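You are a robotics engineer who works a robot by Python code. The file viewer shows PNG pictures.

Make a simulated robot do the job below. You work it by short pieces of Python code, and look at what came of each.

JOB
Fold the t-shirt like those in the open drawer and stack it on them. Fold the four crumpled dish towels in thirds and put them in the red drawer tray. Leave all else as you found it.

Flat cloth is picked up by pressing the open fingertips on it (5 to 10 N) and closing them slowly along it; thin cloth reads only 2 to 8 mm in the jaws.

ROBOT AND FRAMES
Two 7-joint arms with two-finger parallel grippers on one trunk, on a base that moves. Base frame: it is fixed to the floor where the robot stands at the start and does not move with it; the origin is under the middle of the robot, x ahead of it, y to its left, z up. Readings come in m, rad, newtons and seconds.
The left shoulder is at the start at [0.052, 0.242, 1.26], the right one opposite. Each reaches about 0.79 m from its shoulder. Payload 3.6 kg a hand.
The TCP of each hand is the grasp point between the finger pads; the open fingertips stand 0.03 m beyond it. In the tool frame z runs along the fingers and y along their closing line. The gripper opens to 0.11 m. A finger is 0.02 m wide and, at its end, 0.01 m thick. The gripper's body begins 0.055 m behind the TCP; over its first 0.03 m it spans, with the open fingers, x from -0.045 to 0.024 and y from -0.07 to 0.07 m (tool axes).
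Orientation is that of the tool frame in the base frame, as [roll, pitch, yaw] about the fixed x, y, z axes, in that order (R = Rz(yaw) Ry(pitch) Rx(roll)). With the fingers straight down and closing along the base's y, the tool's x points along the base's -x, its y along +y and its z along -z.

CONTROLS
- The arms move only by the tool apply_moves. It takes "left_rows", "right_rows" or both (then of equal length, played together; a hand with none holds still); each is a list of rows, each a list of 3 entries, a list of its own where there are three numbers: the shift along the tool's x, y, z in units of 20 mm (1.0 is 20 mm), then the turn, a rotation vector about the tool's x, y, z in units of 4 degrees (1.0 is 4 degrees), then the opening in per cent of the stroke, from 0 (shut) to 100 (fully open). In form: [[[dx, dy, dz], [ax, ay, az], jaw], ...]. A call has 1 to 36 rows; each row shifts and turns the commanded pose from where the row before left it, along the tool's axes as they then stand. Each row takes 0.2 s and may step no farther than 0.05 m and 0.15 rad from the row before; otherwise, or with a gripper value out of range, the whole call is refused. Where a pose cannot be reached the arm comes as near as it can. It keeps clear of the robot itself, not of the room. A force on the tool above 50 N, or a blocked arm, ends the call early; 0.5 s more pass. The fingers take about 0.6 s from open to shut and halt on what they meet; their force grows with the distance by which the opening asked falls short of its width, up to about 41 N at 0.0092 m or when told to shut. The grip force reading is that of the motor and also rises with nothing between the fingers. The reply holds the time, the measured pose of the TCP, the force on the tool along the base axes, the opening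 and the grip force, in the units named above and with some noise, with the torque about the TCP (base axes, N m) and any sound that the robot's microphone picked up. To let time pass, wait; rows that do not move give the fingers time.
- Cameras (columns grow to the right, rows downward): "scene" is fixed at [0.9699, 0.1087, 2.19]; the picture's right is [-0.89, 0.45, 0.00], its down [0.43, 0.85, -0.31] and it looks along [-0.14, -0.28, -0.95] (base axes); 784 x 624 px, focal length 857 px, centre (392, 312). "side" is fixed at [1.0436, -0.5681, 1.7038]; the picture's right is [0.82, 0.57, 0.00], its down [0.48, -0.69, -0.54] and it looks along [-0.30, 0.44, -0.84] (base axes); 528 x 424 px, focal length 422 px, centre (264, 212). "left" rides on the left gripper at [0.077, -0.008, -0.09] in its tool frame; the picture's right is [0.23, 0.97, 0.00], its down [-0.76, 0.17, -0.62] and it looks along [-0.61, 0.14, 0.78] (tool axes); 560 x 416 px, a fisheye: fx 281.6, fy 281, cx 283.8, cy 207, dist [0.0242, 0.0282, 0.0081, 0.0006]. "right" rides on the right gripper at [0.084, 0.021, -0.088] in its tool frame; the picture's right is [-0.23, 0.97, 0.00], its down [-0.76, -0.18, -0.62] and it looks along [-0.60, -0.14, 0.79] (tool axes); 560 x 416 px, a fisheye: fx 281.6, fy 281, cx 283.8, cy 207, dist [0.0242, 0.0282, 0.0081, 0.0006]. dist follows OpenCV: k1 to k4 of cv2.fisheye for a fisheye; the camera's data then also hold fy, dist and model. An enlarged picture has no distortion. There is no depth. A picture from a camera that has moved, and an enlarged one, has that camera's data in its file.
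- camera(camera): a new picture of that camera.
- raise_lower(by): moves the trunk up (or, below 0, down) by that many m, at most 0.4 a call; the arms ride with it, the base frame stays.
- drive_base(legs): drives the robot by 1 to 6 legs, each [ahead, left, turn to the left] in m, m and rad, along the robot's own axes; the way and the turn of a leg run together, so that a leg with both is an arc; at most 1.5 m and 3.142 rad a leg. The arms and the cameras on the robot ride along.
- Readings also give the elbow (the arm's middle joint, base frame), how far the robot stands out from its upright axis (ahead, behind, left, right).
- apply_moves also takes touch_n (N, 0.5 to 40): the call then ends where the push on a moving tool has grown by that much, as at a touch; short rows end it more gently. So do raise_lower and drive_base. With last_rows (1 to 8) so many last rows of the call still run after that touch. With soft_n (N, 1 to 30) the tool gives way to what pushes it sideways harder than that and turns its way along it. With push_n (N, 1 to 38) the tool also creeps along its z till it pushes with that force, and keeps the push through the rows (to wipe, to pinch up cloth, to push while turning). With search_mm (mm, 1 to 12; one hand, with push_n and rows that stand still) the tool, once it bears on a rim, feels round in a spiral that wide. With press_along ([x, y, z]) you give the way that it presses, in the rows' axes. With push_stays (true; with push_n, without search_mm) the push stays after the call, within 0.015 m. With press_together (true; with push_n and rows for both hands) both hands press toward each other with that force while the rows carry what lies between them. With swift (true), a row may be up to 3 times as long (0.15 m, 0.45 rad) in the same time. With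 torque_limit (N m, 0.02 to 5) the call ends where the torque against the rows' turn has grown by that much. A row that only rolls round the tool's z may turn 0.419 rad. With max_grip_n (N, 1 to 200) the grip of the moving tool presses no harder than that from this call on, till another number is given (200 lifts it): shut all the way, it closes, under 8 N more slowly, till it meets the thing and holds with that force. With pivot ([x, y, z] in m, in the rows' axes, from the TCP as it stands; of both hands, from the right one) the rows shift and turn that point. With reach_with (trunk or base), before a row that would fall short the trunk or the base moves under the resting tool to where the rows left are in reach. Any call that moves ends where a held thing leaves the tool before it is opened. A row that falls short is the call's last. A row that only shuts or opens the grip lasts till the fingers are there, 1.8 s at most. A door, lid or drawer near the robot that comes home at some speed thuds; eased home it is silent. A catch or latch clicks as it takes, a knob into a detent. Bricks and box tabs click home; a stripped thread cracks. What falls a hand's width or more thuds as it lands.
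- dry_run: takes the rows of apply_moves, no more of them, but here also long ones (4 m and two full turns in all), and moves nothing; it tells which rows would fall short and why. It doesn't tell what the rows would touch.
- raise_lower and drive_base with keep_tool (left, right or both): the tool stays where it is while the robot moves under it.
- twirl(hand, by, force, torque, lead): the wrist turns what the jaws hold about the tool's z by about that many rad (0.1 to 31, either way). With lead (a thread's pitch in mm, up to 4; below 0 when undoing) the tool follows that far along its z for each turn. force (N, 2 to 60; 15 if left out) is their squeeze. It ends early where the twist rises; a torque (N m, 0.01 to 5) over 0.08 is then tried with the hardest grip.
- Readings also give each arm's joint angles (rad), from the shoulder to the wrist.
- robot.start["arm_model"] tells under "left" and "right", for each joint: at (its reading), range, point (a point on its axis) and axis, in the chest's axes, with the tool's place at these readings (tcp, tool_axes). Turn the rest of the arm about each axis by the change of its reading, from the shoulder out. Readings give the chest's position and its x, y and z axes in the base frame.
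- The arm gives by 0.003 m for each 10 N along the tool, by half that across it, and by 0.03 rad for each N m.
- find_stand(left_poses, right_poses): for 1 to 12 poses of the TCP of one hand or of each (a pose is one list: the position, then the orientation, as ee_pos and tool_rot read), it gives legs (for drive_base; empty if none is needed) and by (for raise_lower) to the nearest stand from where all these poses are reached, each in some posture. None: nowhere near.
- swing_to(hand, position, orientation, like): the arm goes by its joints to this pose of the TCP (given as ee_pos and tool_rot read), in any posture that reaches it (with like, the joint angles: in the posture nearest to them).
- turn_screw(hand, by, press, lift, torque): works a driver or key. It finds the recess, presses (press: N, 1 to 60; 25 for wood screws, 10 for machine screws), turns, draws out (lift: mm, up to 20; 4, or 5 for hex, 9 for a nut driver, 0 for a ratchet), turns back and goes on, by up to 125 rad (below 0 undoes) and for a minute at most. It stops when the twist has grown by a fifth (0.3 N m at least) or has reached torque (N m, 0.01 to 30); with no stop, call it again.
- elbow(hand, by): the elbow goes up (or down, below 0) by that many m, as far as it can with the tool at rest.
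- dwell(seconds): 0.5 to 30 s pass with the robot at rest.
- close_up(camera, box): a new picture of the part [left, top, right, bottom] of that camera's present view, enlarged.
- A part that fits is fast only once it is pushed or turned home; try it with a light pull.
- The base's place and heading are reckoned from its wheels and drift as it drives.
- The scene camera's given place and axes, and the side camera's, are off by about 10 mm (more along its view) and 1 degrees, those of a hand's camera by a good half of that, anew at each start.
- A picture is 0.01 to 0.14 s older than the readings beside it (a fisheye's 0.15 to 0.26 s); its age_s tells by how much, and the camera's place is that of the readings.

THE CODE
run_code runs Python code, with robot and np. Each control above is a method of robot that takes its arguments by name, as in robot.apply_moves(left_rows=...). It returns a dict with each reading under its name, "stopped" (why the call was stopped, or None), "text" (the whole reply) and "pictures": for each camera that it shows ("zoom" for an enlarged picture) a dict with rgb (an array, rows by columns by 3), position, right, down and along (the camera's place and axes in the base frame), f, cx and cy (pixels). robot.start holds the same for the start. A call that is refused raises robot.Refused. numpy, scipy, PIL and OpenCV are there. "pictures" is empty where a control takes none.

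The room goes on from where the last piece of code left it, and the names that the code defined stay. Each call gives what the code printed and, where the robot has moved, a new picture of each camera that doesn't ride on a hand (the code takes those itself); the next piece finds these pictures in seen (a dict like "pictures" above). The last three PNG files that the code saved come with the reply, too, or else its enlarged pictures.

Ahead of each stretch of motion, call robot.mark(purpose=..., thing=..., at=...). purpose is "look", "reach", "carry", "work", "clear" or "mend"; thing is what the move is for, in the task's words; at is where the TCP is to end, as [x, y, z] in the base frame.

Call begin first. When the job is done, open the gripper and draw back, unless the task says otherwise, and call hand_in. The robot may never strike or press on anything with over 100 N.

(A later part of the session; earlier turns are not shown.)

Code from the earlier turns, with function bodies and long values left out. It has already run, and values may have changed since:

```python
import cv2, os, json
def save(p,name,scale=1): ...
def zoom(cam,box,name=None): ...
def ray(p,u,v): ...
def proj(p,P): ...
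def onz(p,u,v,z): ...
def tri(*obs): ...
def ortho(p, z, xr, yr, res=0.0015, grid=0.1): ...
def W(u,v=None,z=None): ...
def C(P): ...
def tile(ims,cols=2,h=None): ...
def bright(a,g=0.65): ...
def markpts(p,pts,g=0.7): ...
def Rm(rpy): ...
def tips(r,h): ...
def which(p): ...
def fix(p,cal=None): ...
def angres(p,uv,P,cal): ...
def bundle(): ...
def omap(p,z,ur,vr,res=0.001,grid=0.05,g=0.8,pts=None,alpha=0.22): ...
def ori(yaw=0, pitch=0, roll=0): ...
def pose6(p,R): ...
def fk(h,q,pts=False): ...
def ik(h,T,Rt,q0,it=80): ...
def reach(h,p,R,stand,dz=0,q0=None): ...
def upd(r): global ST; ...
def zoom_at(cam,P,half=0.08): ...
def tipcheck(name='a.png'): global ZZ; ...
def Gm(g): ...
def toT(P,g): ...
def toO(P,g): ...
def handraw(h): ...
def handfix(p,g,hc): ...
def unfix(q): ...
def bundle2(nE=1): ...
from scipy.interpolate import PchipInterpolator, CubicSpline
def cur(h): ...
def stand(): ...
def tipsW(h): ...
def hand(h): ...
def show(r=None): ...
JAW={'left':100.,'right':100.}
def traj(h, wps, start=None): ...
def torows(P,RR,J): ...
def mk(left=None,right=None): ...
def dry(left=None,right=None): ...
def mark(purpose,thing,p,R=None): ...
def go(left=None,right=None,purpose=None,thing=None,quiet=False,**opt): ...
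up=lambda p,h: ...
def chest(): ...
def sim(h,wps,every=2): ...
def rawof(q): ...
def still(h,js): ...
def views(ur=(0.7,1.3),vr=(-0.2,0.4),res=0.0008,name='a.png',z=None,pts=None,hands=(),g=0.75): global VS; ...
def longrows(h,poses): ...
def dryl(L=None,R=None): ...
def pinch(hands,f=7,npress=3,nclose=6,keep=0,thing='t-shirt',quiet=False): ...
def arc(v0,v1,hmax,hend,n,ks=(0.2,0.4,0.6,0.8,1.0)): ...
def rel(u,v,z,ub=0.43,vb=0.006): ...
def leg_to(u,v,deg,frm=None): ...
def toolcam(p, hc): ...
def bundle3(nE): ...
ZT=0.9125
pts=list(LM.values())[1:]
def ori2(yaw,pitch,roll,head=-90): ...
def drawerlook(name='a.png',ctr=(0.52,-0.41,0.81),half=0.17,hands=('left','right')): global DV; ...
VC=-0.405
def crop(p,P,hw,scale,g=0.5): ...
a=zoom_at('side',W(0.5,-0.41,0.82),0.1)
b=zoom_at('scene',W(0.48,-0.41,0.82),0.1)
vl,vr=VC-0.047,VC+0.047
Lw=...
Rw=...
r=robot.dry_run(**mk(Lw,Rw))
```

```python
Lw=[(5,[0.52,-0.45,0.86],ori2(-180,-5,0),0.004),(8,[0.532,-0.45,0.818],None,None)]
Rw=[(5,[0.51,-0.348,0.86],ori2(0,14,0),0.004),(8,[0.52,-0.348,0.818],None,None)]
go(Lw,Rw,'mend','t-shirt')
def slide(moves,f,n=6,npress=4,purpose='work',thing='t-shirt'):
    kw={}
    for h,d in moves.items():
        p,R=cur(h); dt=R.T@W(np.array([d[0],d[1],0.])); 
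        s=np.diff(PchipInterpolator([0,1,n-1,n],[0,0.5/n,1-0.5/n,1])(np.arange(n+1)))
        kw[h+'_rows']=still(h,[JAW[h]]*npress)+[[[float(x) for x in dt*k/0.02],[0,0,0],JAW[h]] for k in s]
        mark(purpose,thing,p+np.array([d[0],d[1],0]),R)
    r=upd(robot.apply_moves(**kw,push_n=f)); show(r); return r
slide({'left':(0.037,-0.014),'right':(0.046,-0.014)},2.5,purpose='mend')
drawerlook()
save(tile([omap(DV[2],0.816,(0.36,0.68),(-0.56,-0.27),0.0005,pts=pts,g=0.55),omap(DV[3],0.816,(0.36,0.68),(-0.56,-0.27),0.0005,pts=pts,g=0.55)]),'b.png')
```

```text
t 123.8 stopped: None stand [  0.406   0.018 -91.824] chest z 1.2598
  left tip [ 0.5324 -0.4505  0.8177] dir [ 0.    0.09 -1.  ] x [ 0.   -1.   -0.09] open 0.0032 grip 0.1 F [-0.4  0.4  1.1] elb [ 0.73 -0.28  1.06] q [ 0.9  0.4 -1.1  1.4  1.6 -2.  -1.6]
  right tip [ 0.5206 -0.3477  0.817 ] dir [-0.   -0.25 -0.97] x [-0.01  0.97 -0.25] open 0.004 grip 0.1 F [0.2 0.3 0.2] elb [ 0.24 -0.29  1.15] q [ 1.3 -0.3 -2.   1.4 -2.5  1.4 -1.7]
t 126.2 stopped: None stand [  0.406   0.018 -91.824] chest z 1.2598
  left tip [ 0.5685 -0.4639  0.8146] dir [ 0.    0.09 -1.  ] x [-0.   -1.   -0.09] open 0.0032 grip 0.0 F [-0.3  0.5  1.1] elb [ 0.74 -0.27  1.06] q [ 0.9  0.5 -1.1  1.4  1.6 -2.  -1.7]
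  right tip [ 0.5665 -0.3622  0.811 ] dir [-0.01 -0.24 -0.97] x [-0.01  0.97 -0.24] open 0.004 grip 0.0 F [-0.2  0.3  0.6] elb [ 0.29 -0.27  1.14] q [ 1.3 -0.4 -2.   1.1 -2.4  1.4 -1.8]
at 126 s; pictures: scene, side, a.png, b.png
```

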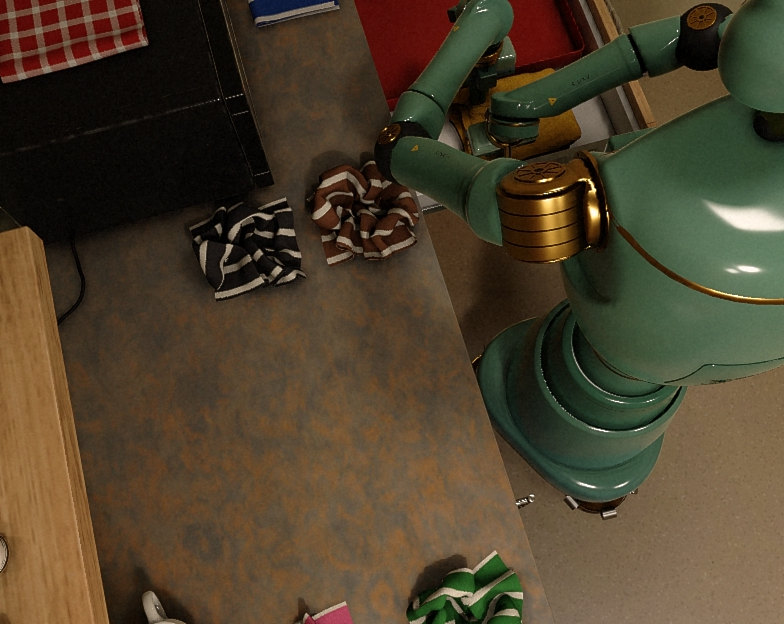

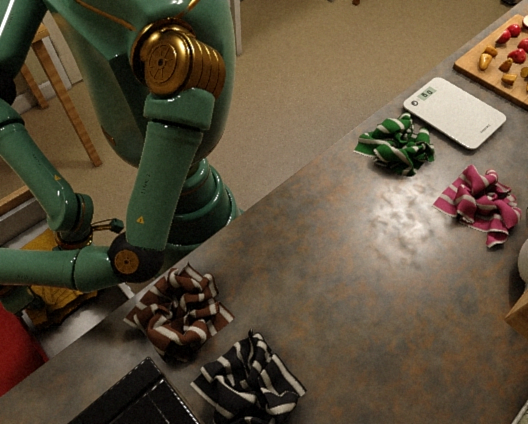

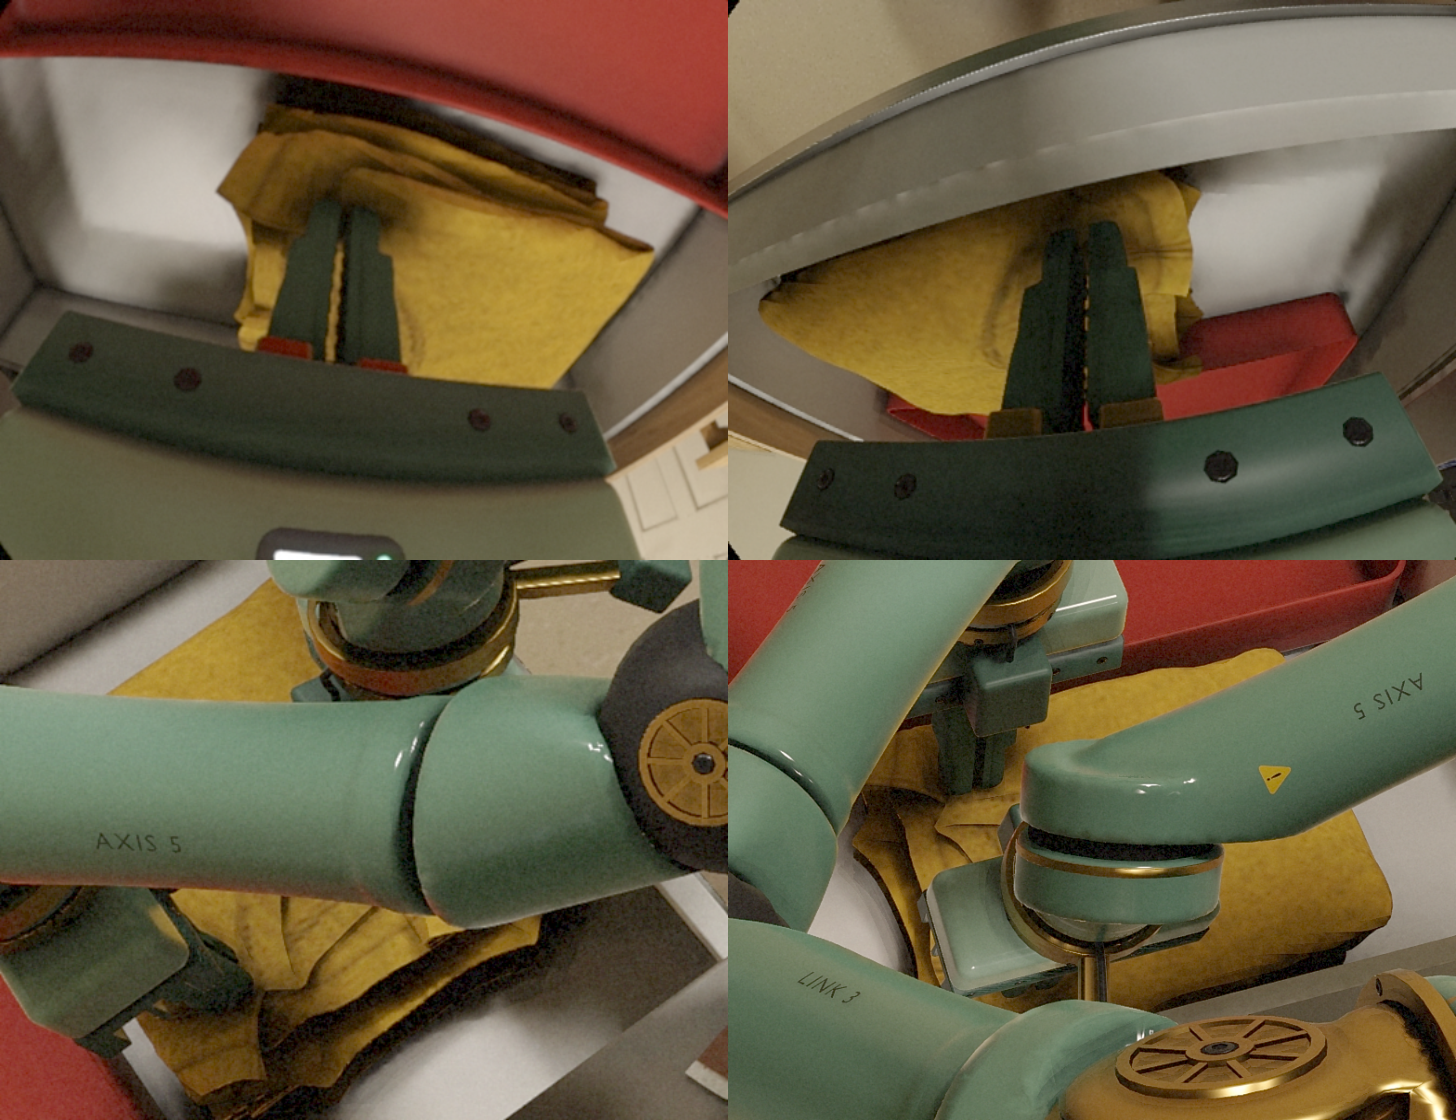

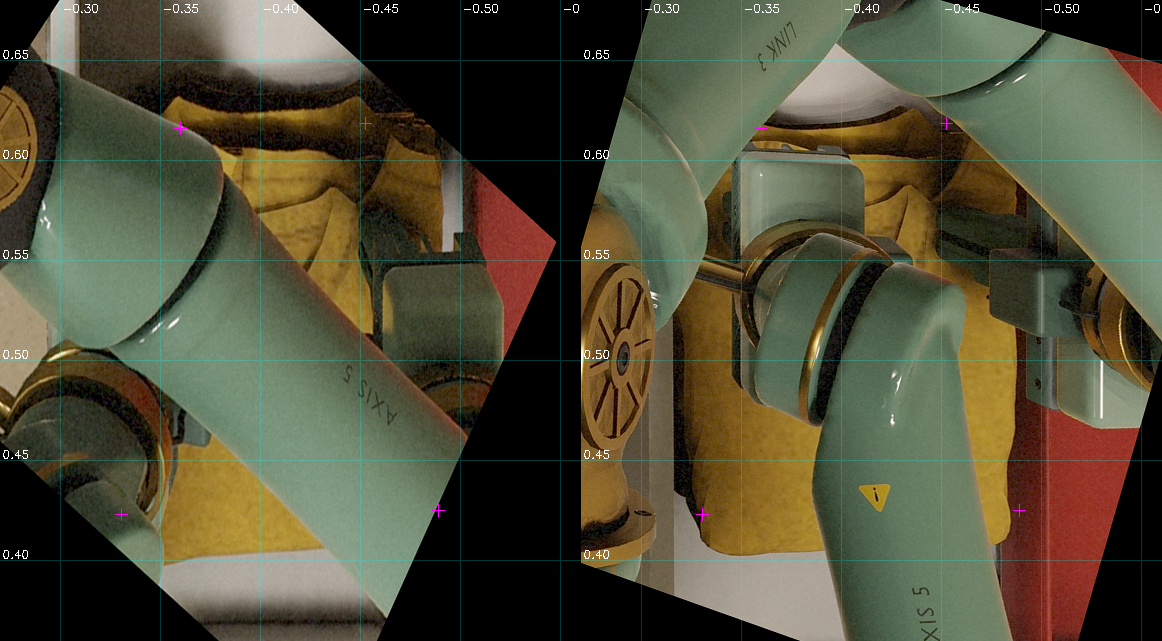

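```python
Lw=[(2,[0.562,-0.461,0.83],None,None),(6,[0.535,-0.453,0.818],None,None)]
Rw=[(2,[0.56,-0.358,0.828],None,None),(6,[0.525,-0.350,0.815],None,None)]
go(Lw,Rw,'mend','t-shirt',quiet=True)
kw={h+'_rows':still(h,[JAW[h]]*7) for h in('left','right')}
r=upd(robot.apply_moves(**kw,push_n=5)); show(r)
```

```text
t 129.6 stopped: None stand [  0.406   0.018 -91.824] chest z 1.2598
  left tip [ 0.5358 -0.452   0.8125] dir [ 0.    0.09 -1.  ] x [ 0.   -1.   -0.09] open 0.0032 grip 0.1 F [-0.6  0.2  1.6] elb [ 0.73 -0.28  1.06] q [ 0.9  0.4 -1.1  1.4  1.6 -2.  -1.6]
  right tip [ 0.5255 -0.3516  0.8088] dir [-0.   -0.25 -0.97] x [-0.01  0.97 -0.25] open 0.004 grip 0.2 F [-0.   0.6  3.3] elb [ 0.25 -0.29  1.15] q [ 1.3 -0.3 -2.1  1.3 -2.5  1.4 -1.7]
at 130 s; pictures: scene, side
```

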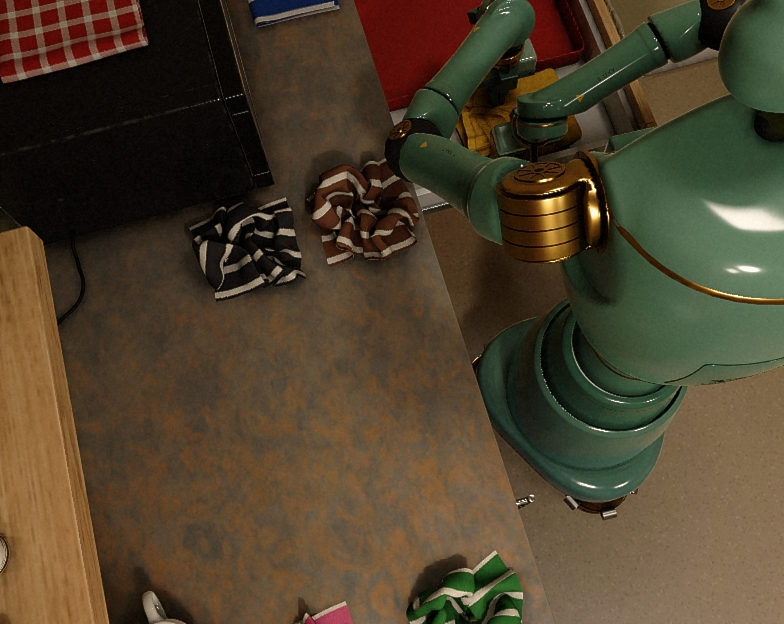

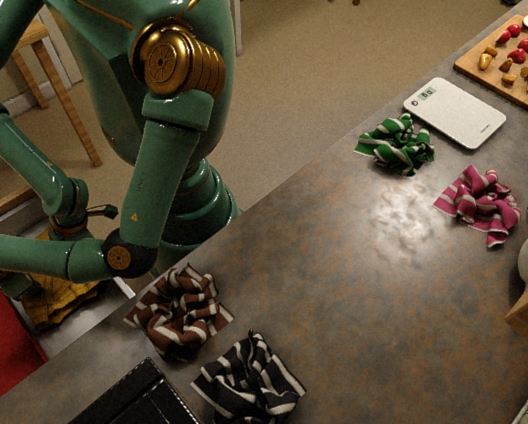

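```python
slide({'left':(0.034,-0.012),'right':(0.042,-0.012)},5.5,n=8,npress=4,purpose='mend')
drawerlook()
save(tile([omap(DV[2],0.816,(0.36,0.68),(-0.56,-0.27),0.0005,pts=pts,g=0.55),omap(DV[3],0.816,(0.36,0.68),(-0.56,-0.27),0.0005,pts=pts,g=0.55)]),'b.png')
```

```text
t 132.3 stopped: None stand [  0.406   0.018 -91.824] chest z 1.26
  left tip [ 0.5669 -0.4629  0.808 ] dir [-0.    0.09 -1.  ] x [-0.   -1.   -0.09] open 0.0032 grip 0.2 F [-3.2  1.8  6.5] elb [ 0.74 -0.27  1.06] q [ 0.9  0.5 -1.1  1.4  1.6 -1.9 -1.7]
  right tip [ 0.5655 -0.3639  0.8078] dir [-0.01 -0.25 -0.97] x [-0.01  0.97 -0.25] open 0.004 grip 0.4 F [-2.4  0.9  4. ] elb [ 0.29 -0.27  1.14] q [ 1.3 -0.4 -2.   1.1 -2.4  1.4 -1.8]
at 132 s; pictures: scene, side, a.png, b.png
```

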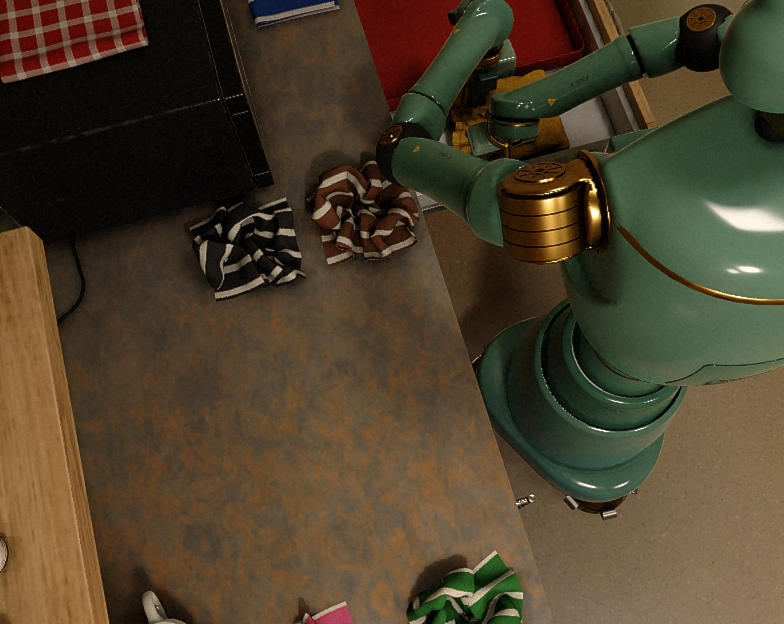

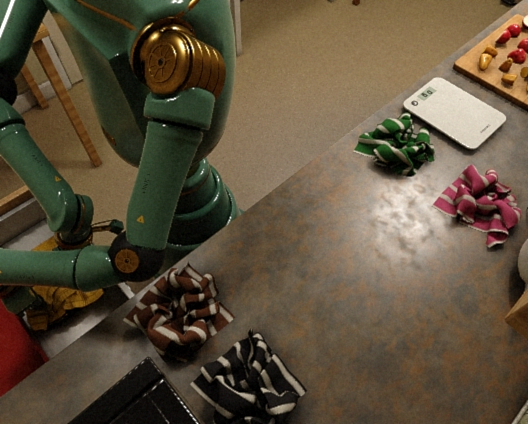

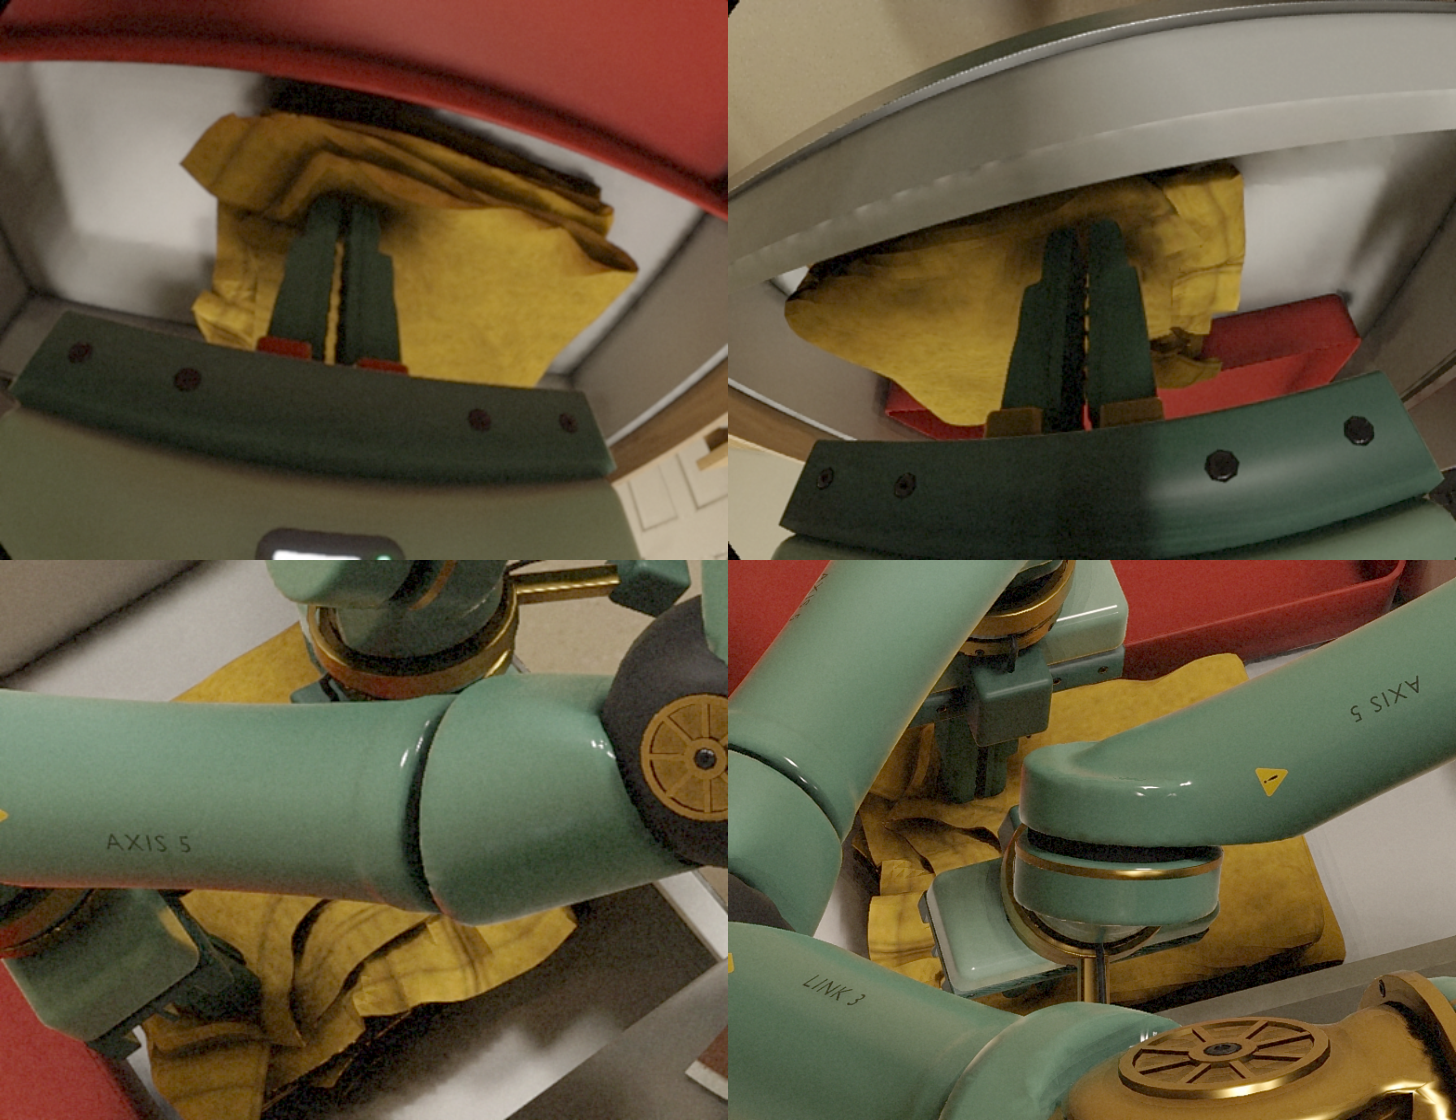

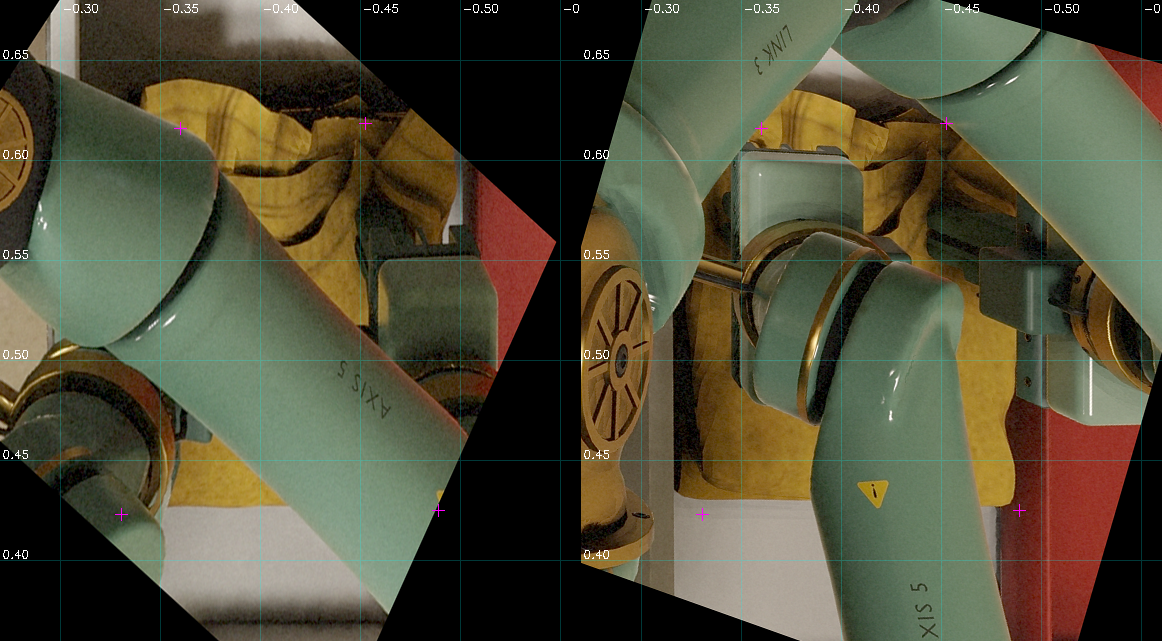

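```python
Lw=[(4,[0.56,-0.463,0.86],None,None),(11,[0.43,-0.46,0.93],ori2(-180,-2,5),0.03)]
Rw=[(4,[0.56,-0.364,0.86],None,None),(11,[0.42,-0.35,0.93],ori2(0,16,5),0.03)]
go(Lw,Rw,'clear','t-shirt')
drawerlook()
def dmap(name='b.png',z=0.814): save(tile([omap(DV[i],z,(0.38,0.68),(-0.55,-0.28),0.00045,pts=pts,g=0.5) for i in(2,3,0,1)]),name)
dmap()
```

```text
t 135.2 stopped: None stand [  0.406   0.018 -91.824] chest z 1.2607
  left tip [ 0.4328 -0.4617  0.9278] dir [ 0.09  0.04 -1.  ] x [ 0.   -1.   -0.03] open 0.03 grip 0.1 F [-0.2  0.5  1. ] elb [ 0.65 -0.33  1.13] q [ 1.2  0.2 -1.3  1.4  1.9 -2.2 -1.2]
  right tip [ 0.4215 -0.3513  0.9277] dir [ 0.09 -0.27 -0.96] x [ 0.02  0.96 -0.27] open 0.0304 grip 0.0 F [ 0.4 -0.2  0. ] elb [ 0.11 -0.31  1.23] q [ 1.6  0.2 -1.9  2.  -2.5  1.5 -1.6]
at 135 s; pictures: scene, side, a.png, b.png
```

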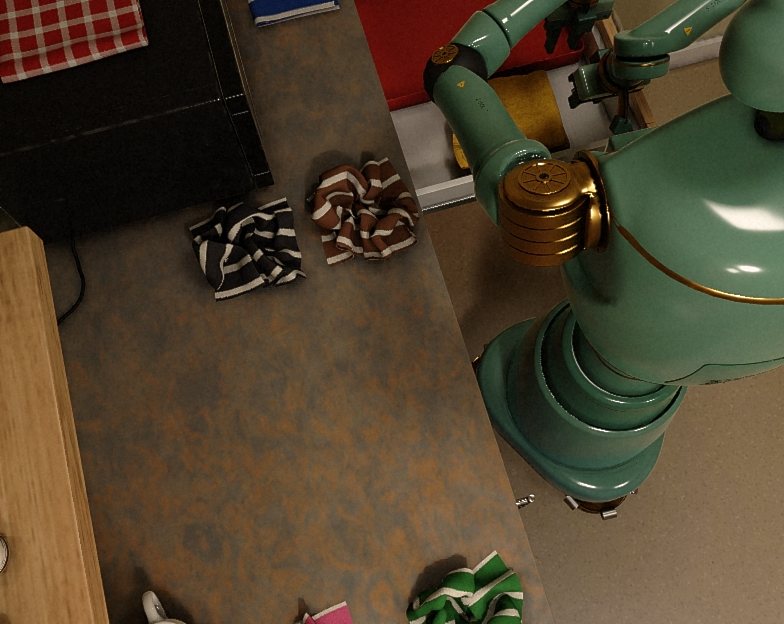

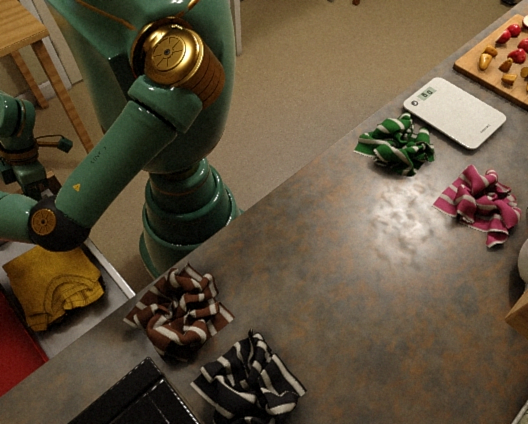

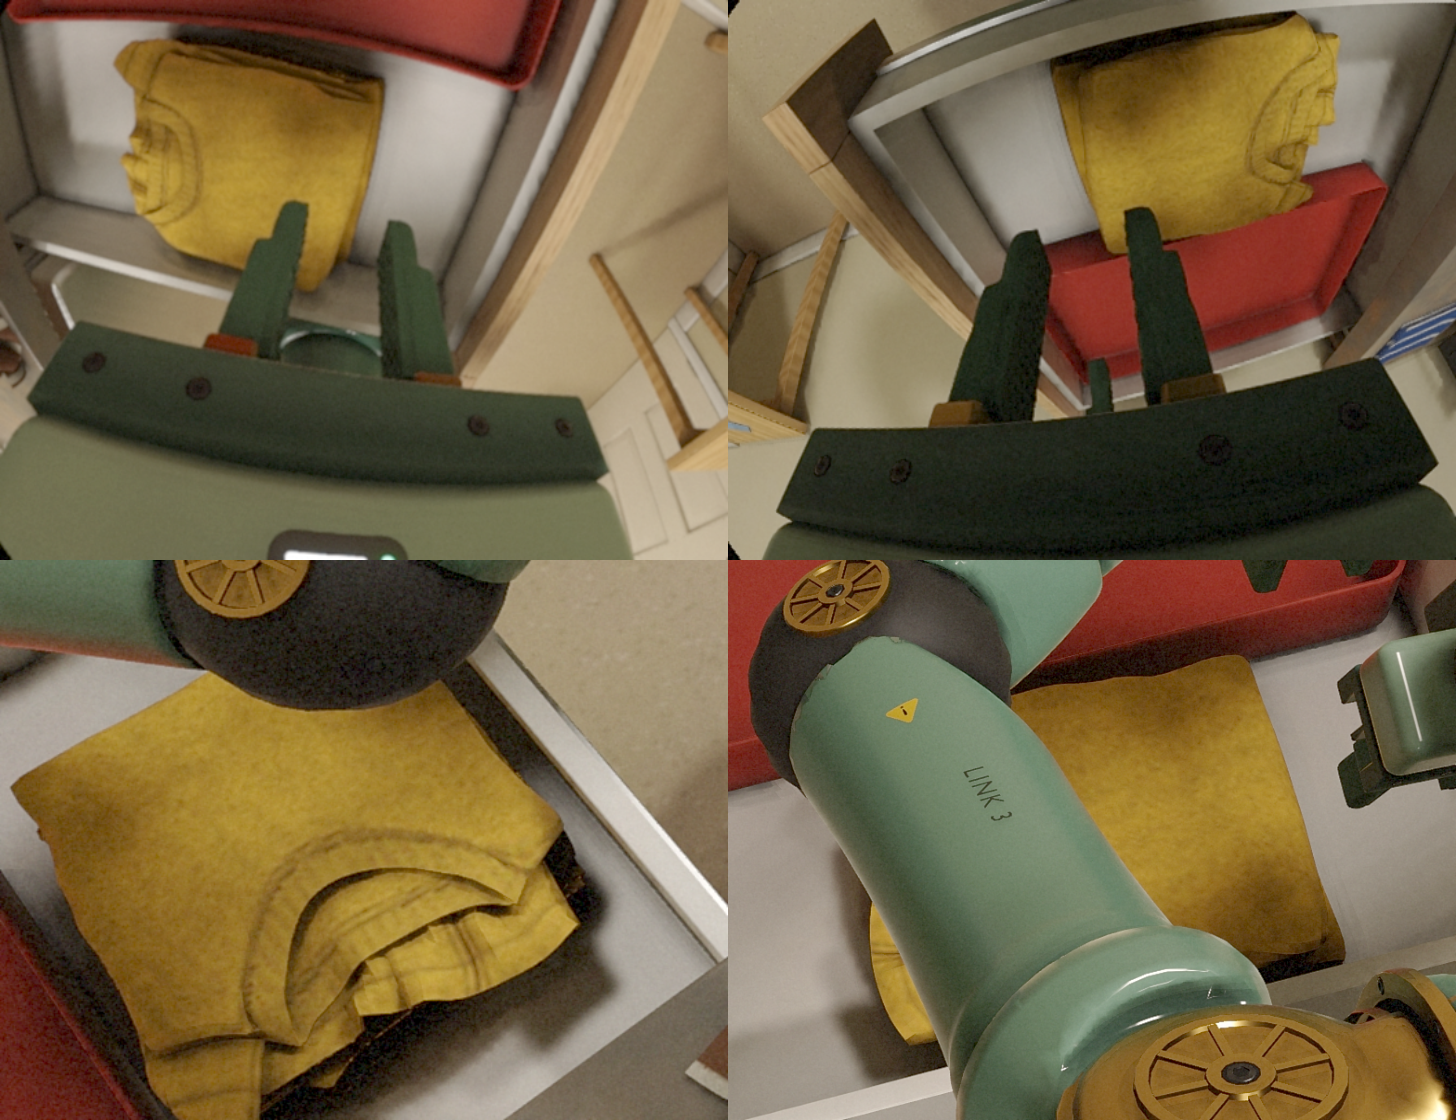

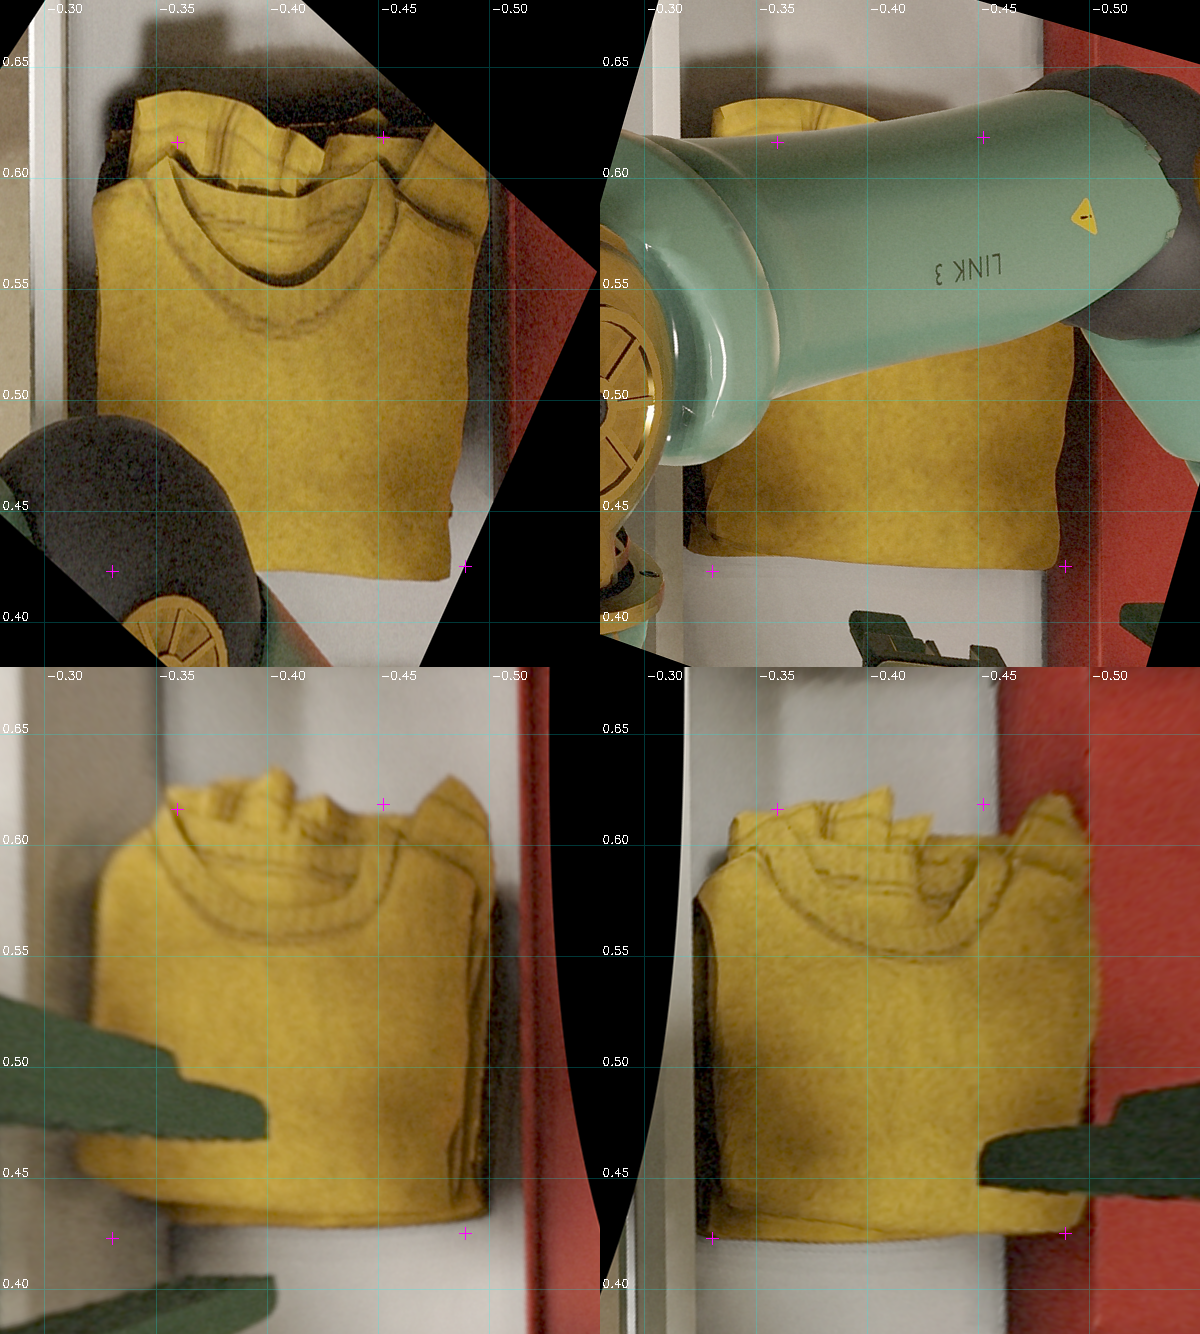

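```python
def tw(ctr,name,half=0.115,z=None,cams=('scene','side'),g=0.6,res=0.00033):
    z=z or ZT+0.01; out=[zoom_at(c,W(ctr[0],ctr[1],z),half*1.55) for c in cams]
    save(tile([omap(p,z,(ctr[0]-half,ctr[0]+half),(ctr[1]-half,ctr[1]+half),res,grid=0.025,g=g,alpha=0.12) for p in out]),name); return out
tb=tw((0.83,-0.255),'a.png'); tk=tw((1.02,-0.25),'b.png',g=0.45)
g1=zoom_at('side',W(0.85,0.42,ZT),0.17); g2=zoom_at('side',W(1.09,0.42,ZT),0.17)
save(tile([omap(g1,ZT+0.01,(0.73,0.96),(0.3,0.53),0.00033,grid=0.025,g=0.6,alpha=0.12),omap(g2,ZT+0.01,(0.98,1.21),(0.3,0.53),0.00033,grid=0.025,g=0.6,alpha=0.12)]),'c.png')
```

```text
at 135 s; pictures: a.png, b.png, c.png
```

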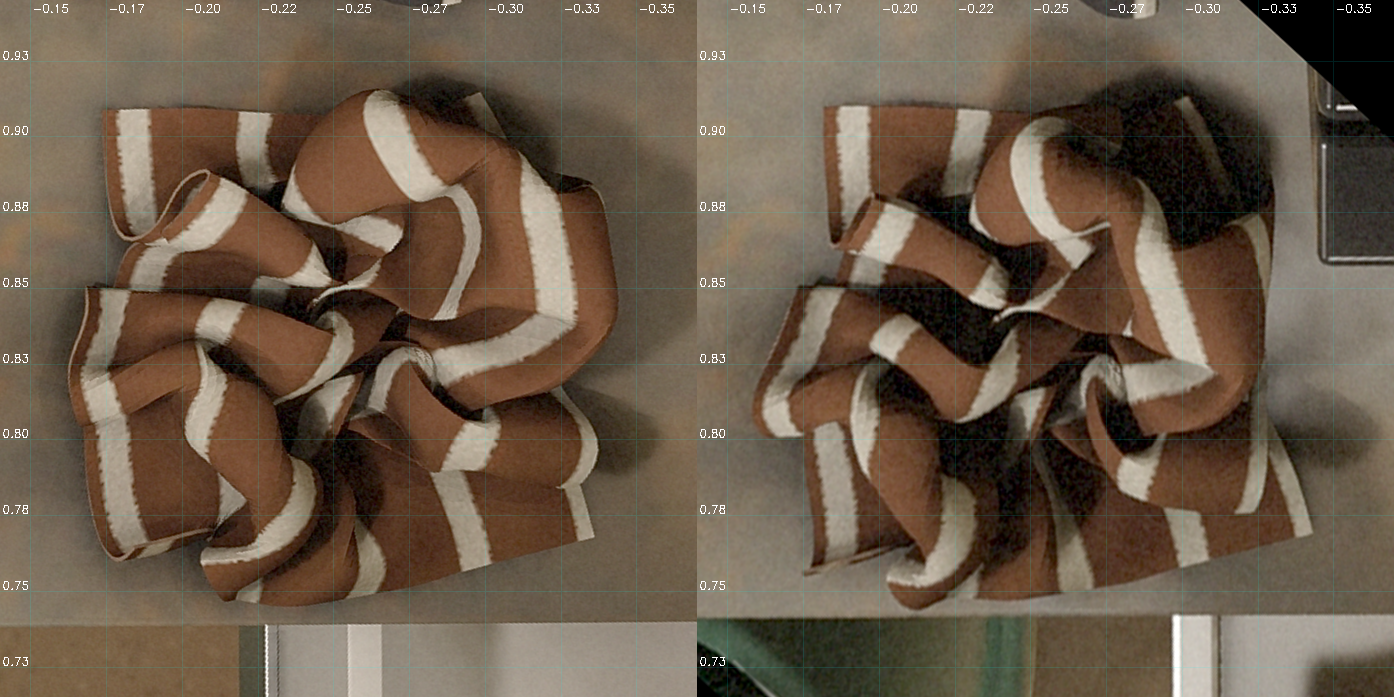

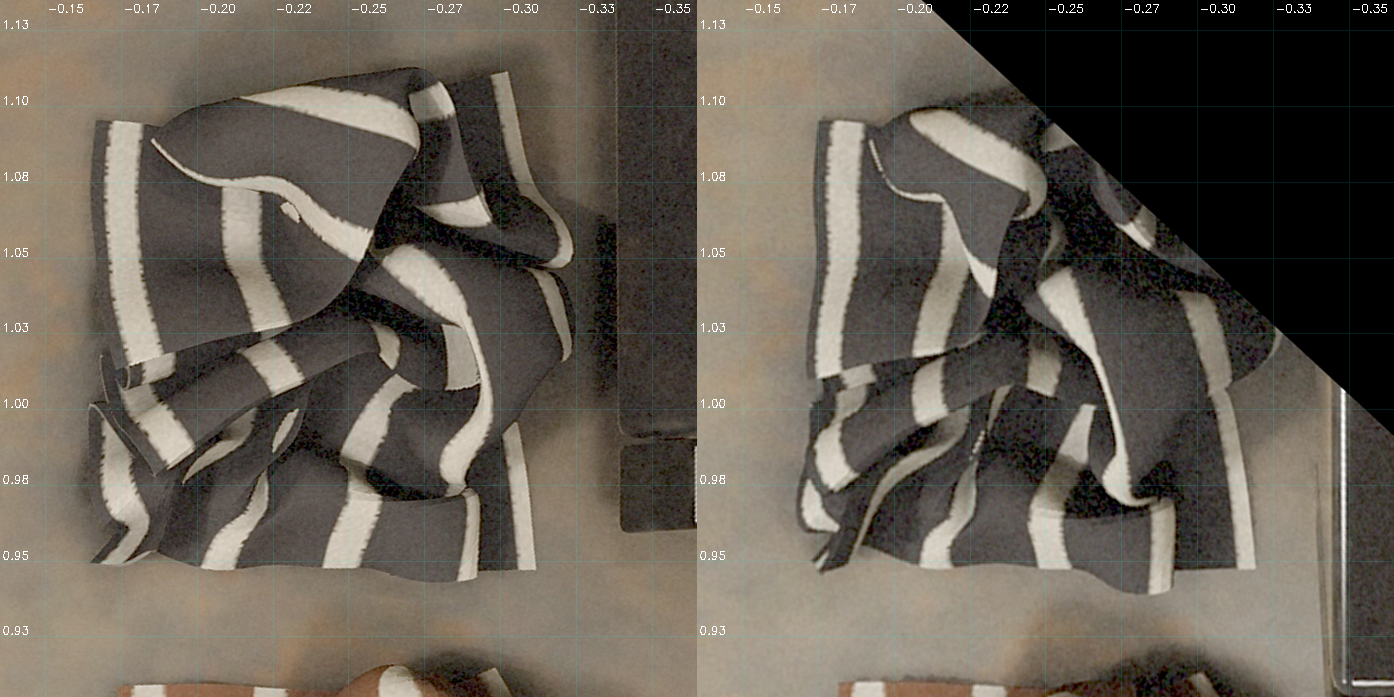

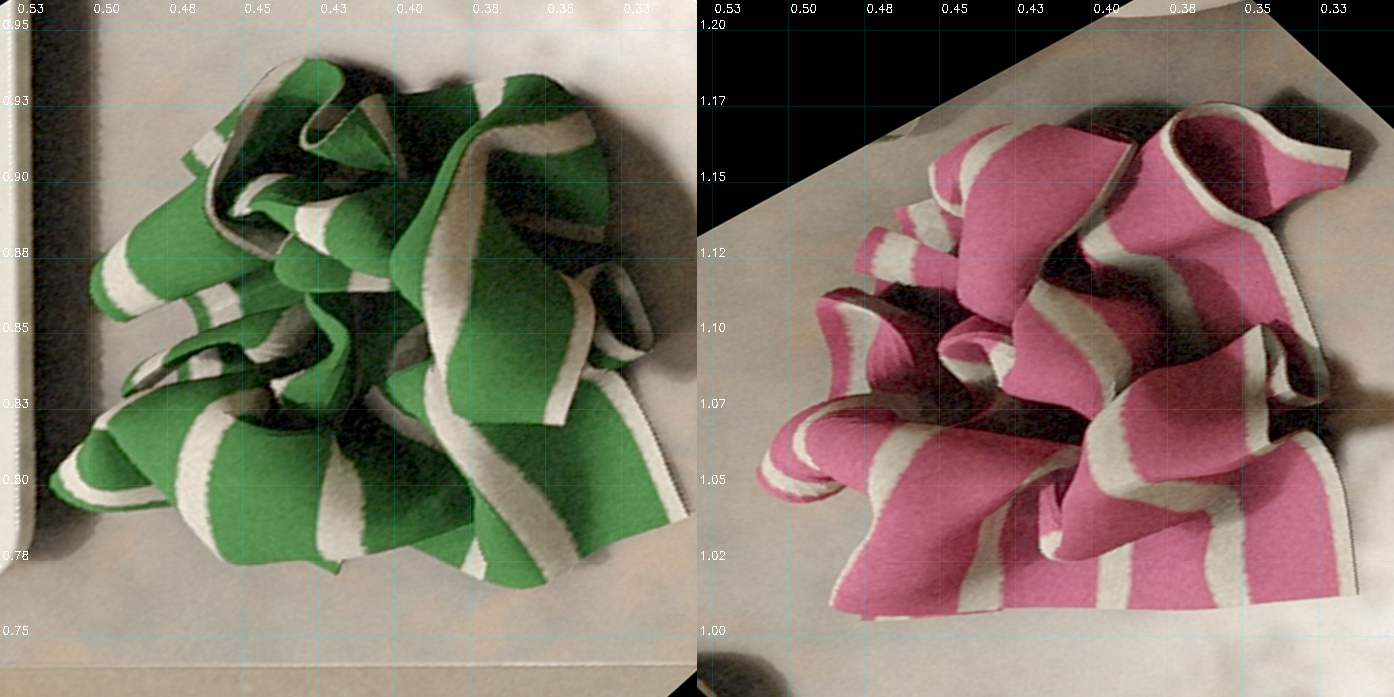

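```python
Lw=[(5,[0.45,-0.455,1.0],ori2(-160,0,0),0.03),(14,[0.52,-0.42,1.07],ori2(-90,0,0),0.03)]
Rw=[(5,[0.37,-0.35,1.0],ori2(-20,10,3),0.03),(14,[0.17,-0.37,1.07],ori2(-90,0,0),0.03)]
r=robot.dry_run(**mk(Lw,Rw));print(r['text'][:200])
if 'every row' in r['text']:
    go(Lw,Rw,'clear','t-shirt')
    legs=[leg_to(0.412,0.022,-3),leg_to(0.452,0.022,0,(0.412,0.022,-3))];print(legs)
    mark('reach','brown dish towel',[0.89,0.13,1.07])
    r=upd(robot.drive_base(legs=legs)); show(r)
    hl,hr=handraw('left'),handraw('right')
    save(tile([bright(hl,0.55),bright(hr,0.55)]),'b.png',1.4)
    tipcheck()
```

```text
every row is in reach
t 138.5 stopped: None stand [  0.406   0.018 -91.824] chest z 1.2602
  left tip [ 0.5192 -0.42    1.0694] dir [-0. -0. -1.] x [ 1. -0. -0.] open 0.03 grip 0.0 F [-0.1  0.4  0.6] elb [ 0.77 -0.34  1.26] q [ 1.7  0.6 -1.5  1.9  2.3 -2.   0.4]
  right tip [ 0.1694 -0.3709  1.07  ] dir [ 0. -0. -1.] x [ 1. -0.  0.] open 0.0304 grip 0.0 F [0.6 0.  0.1] elb [-0.09 -0.18  1.28] q [ 1.8  1.  -1.6  2.1 -2.1  1.9 -1.1]
[[0.0008636785959546733, 0.008191104369865053, 1.5502661003123424], [0.039990861059816196, 0.0010471975511965677, 0.05235987755982989]]
t 143.7 stopped: None stand [0.458 0.019 0.021] chest z 1.2603
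  left tip [0.8844 0.1407 1.0699] dir [ 0.  0. -1.] x [-0.03  1.    0.  ] open 0.03 grip 0.1 F [-0.3 -0.3  0.7] elb [0.81 0.4  1.27] q [ 1.7  0.6 -1.5  1.9  2.3 -2.   0.4]
  right tip [ 0.8464 -0.2102  1.0704] dir [-0. -0. -1.] x [-0.03  1.   -0.  ] open 0.0304 grip 0.0 F [ 0.3  0.6 -0.2] elb [ 0.68 -0.47  1.28] q [ 1.8  1.  -1.6  2.1 -2.1  1.9 -1.1]
at 144 s; pictures: scene, side, b.png, a.png
```

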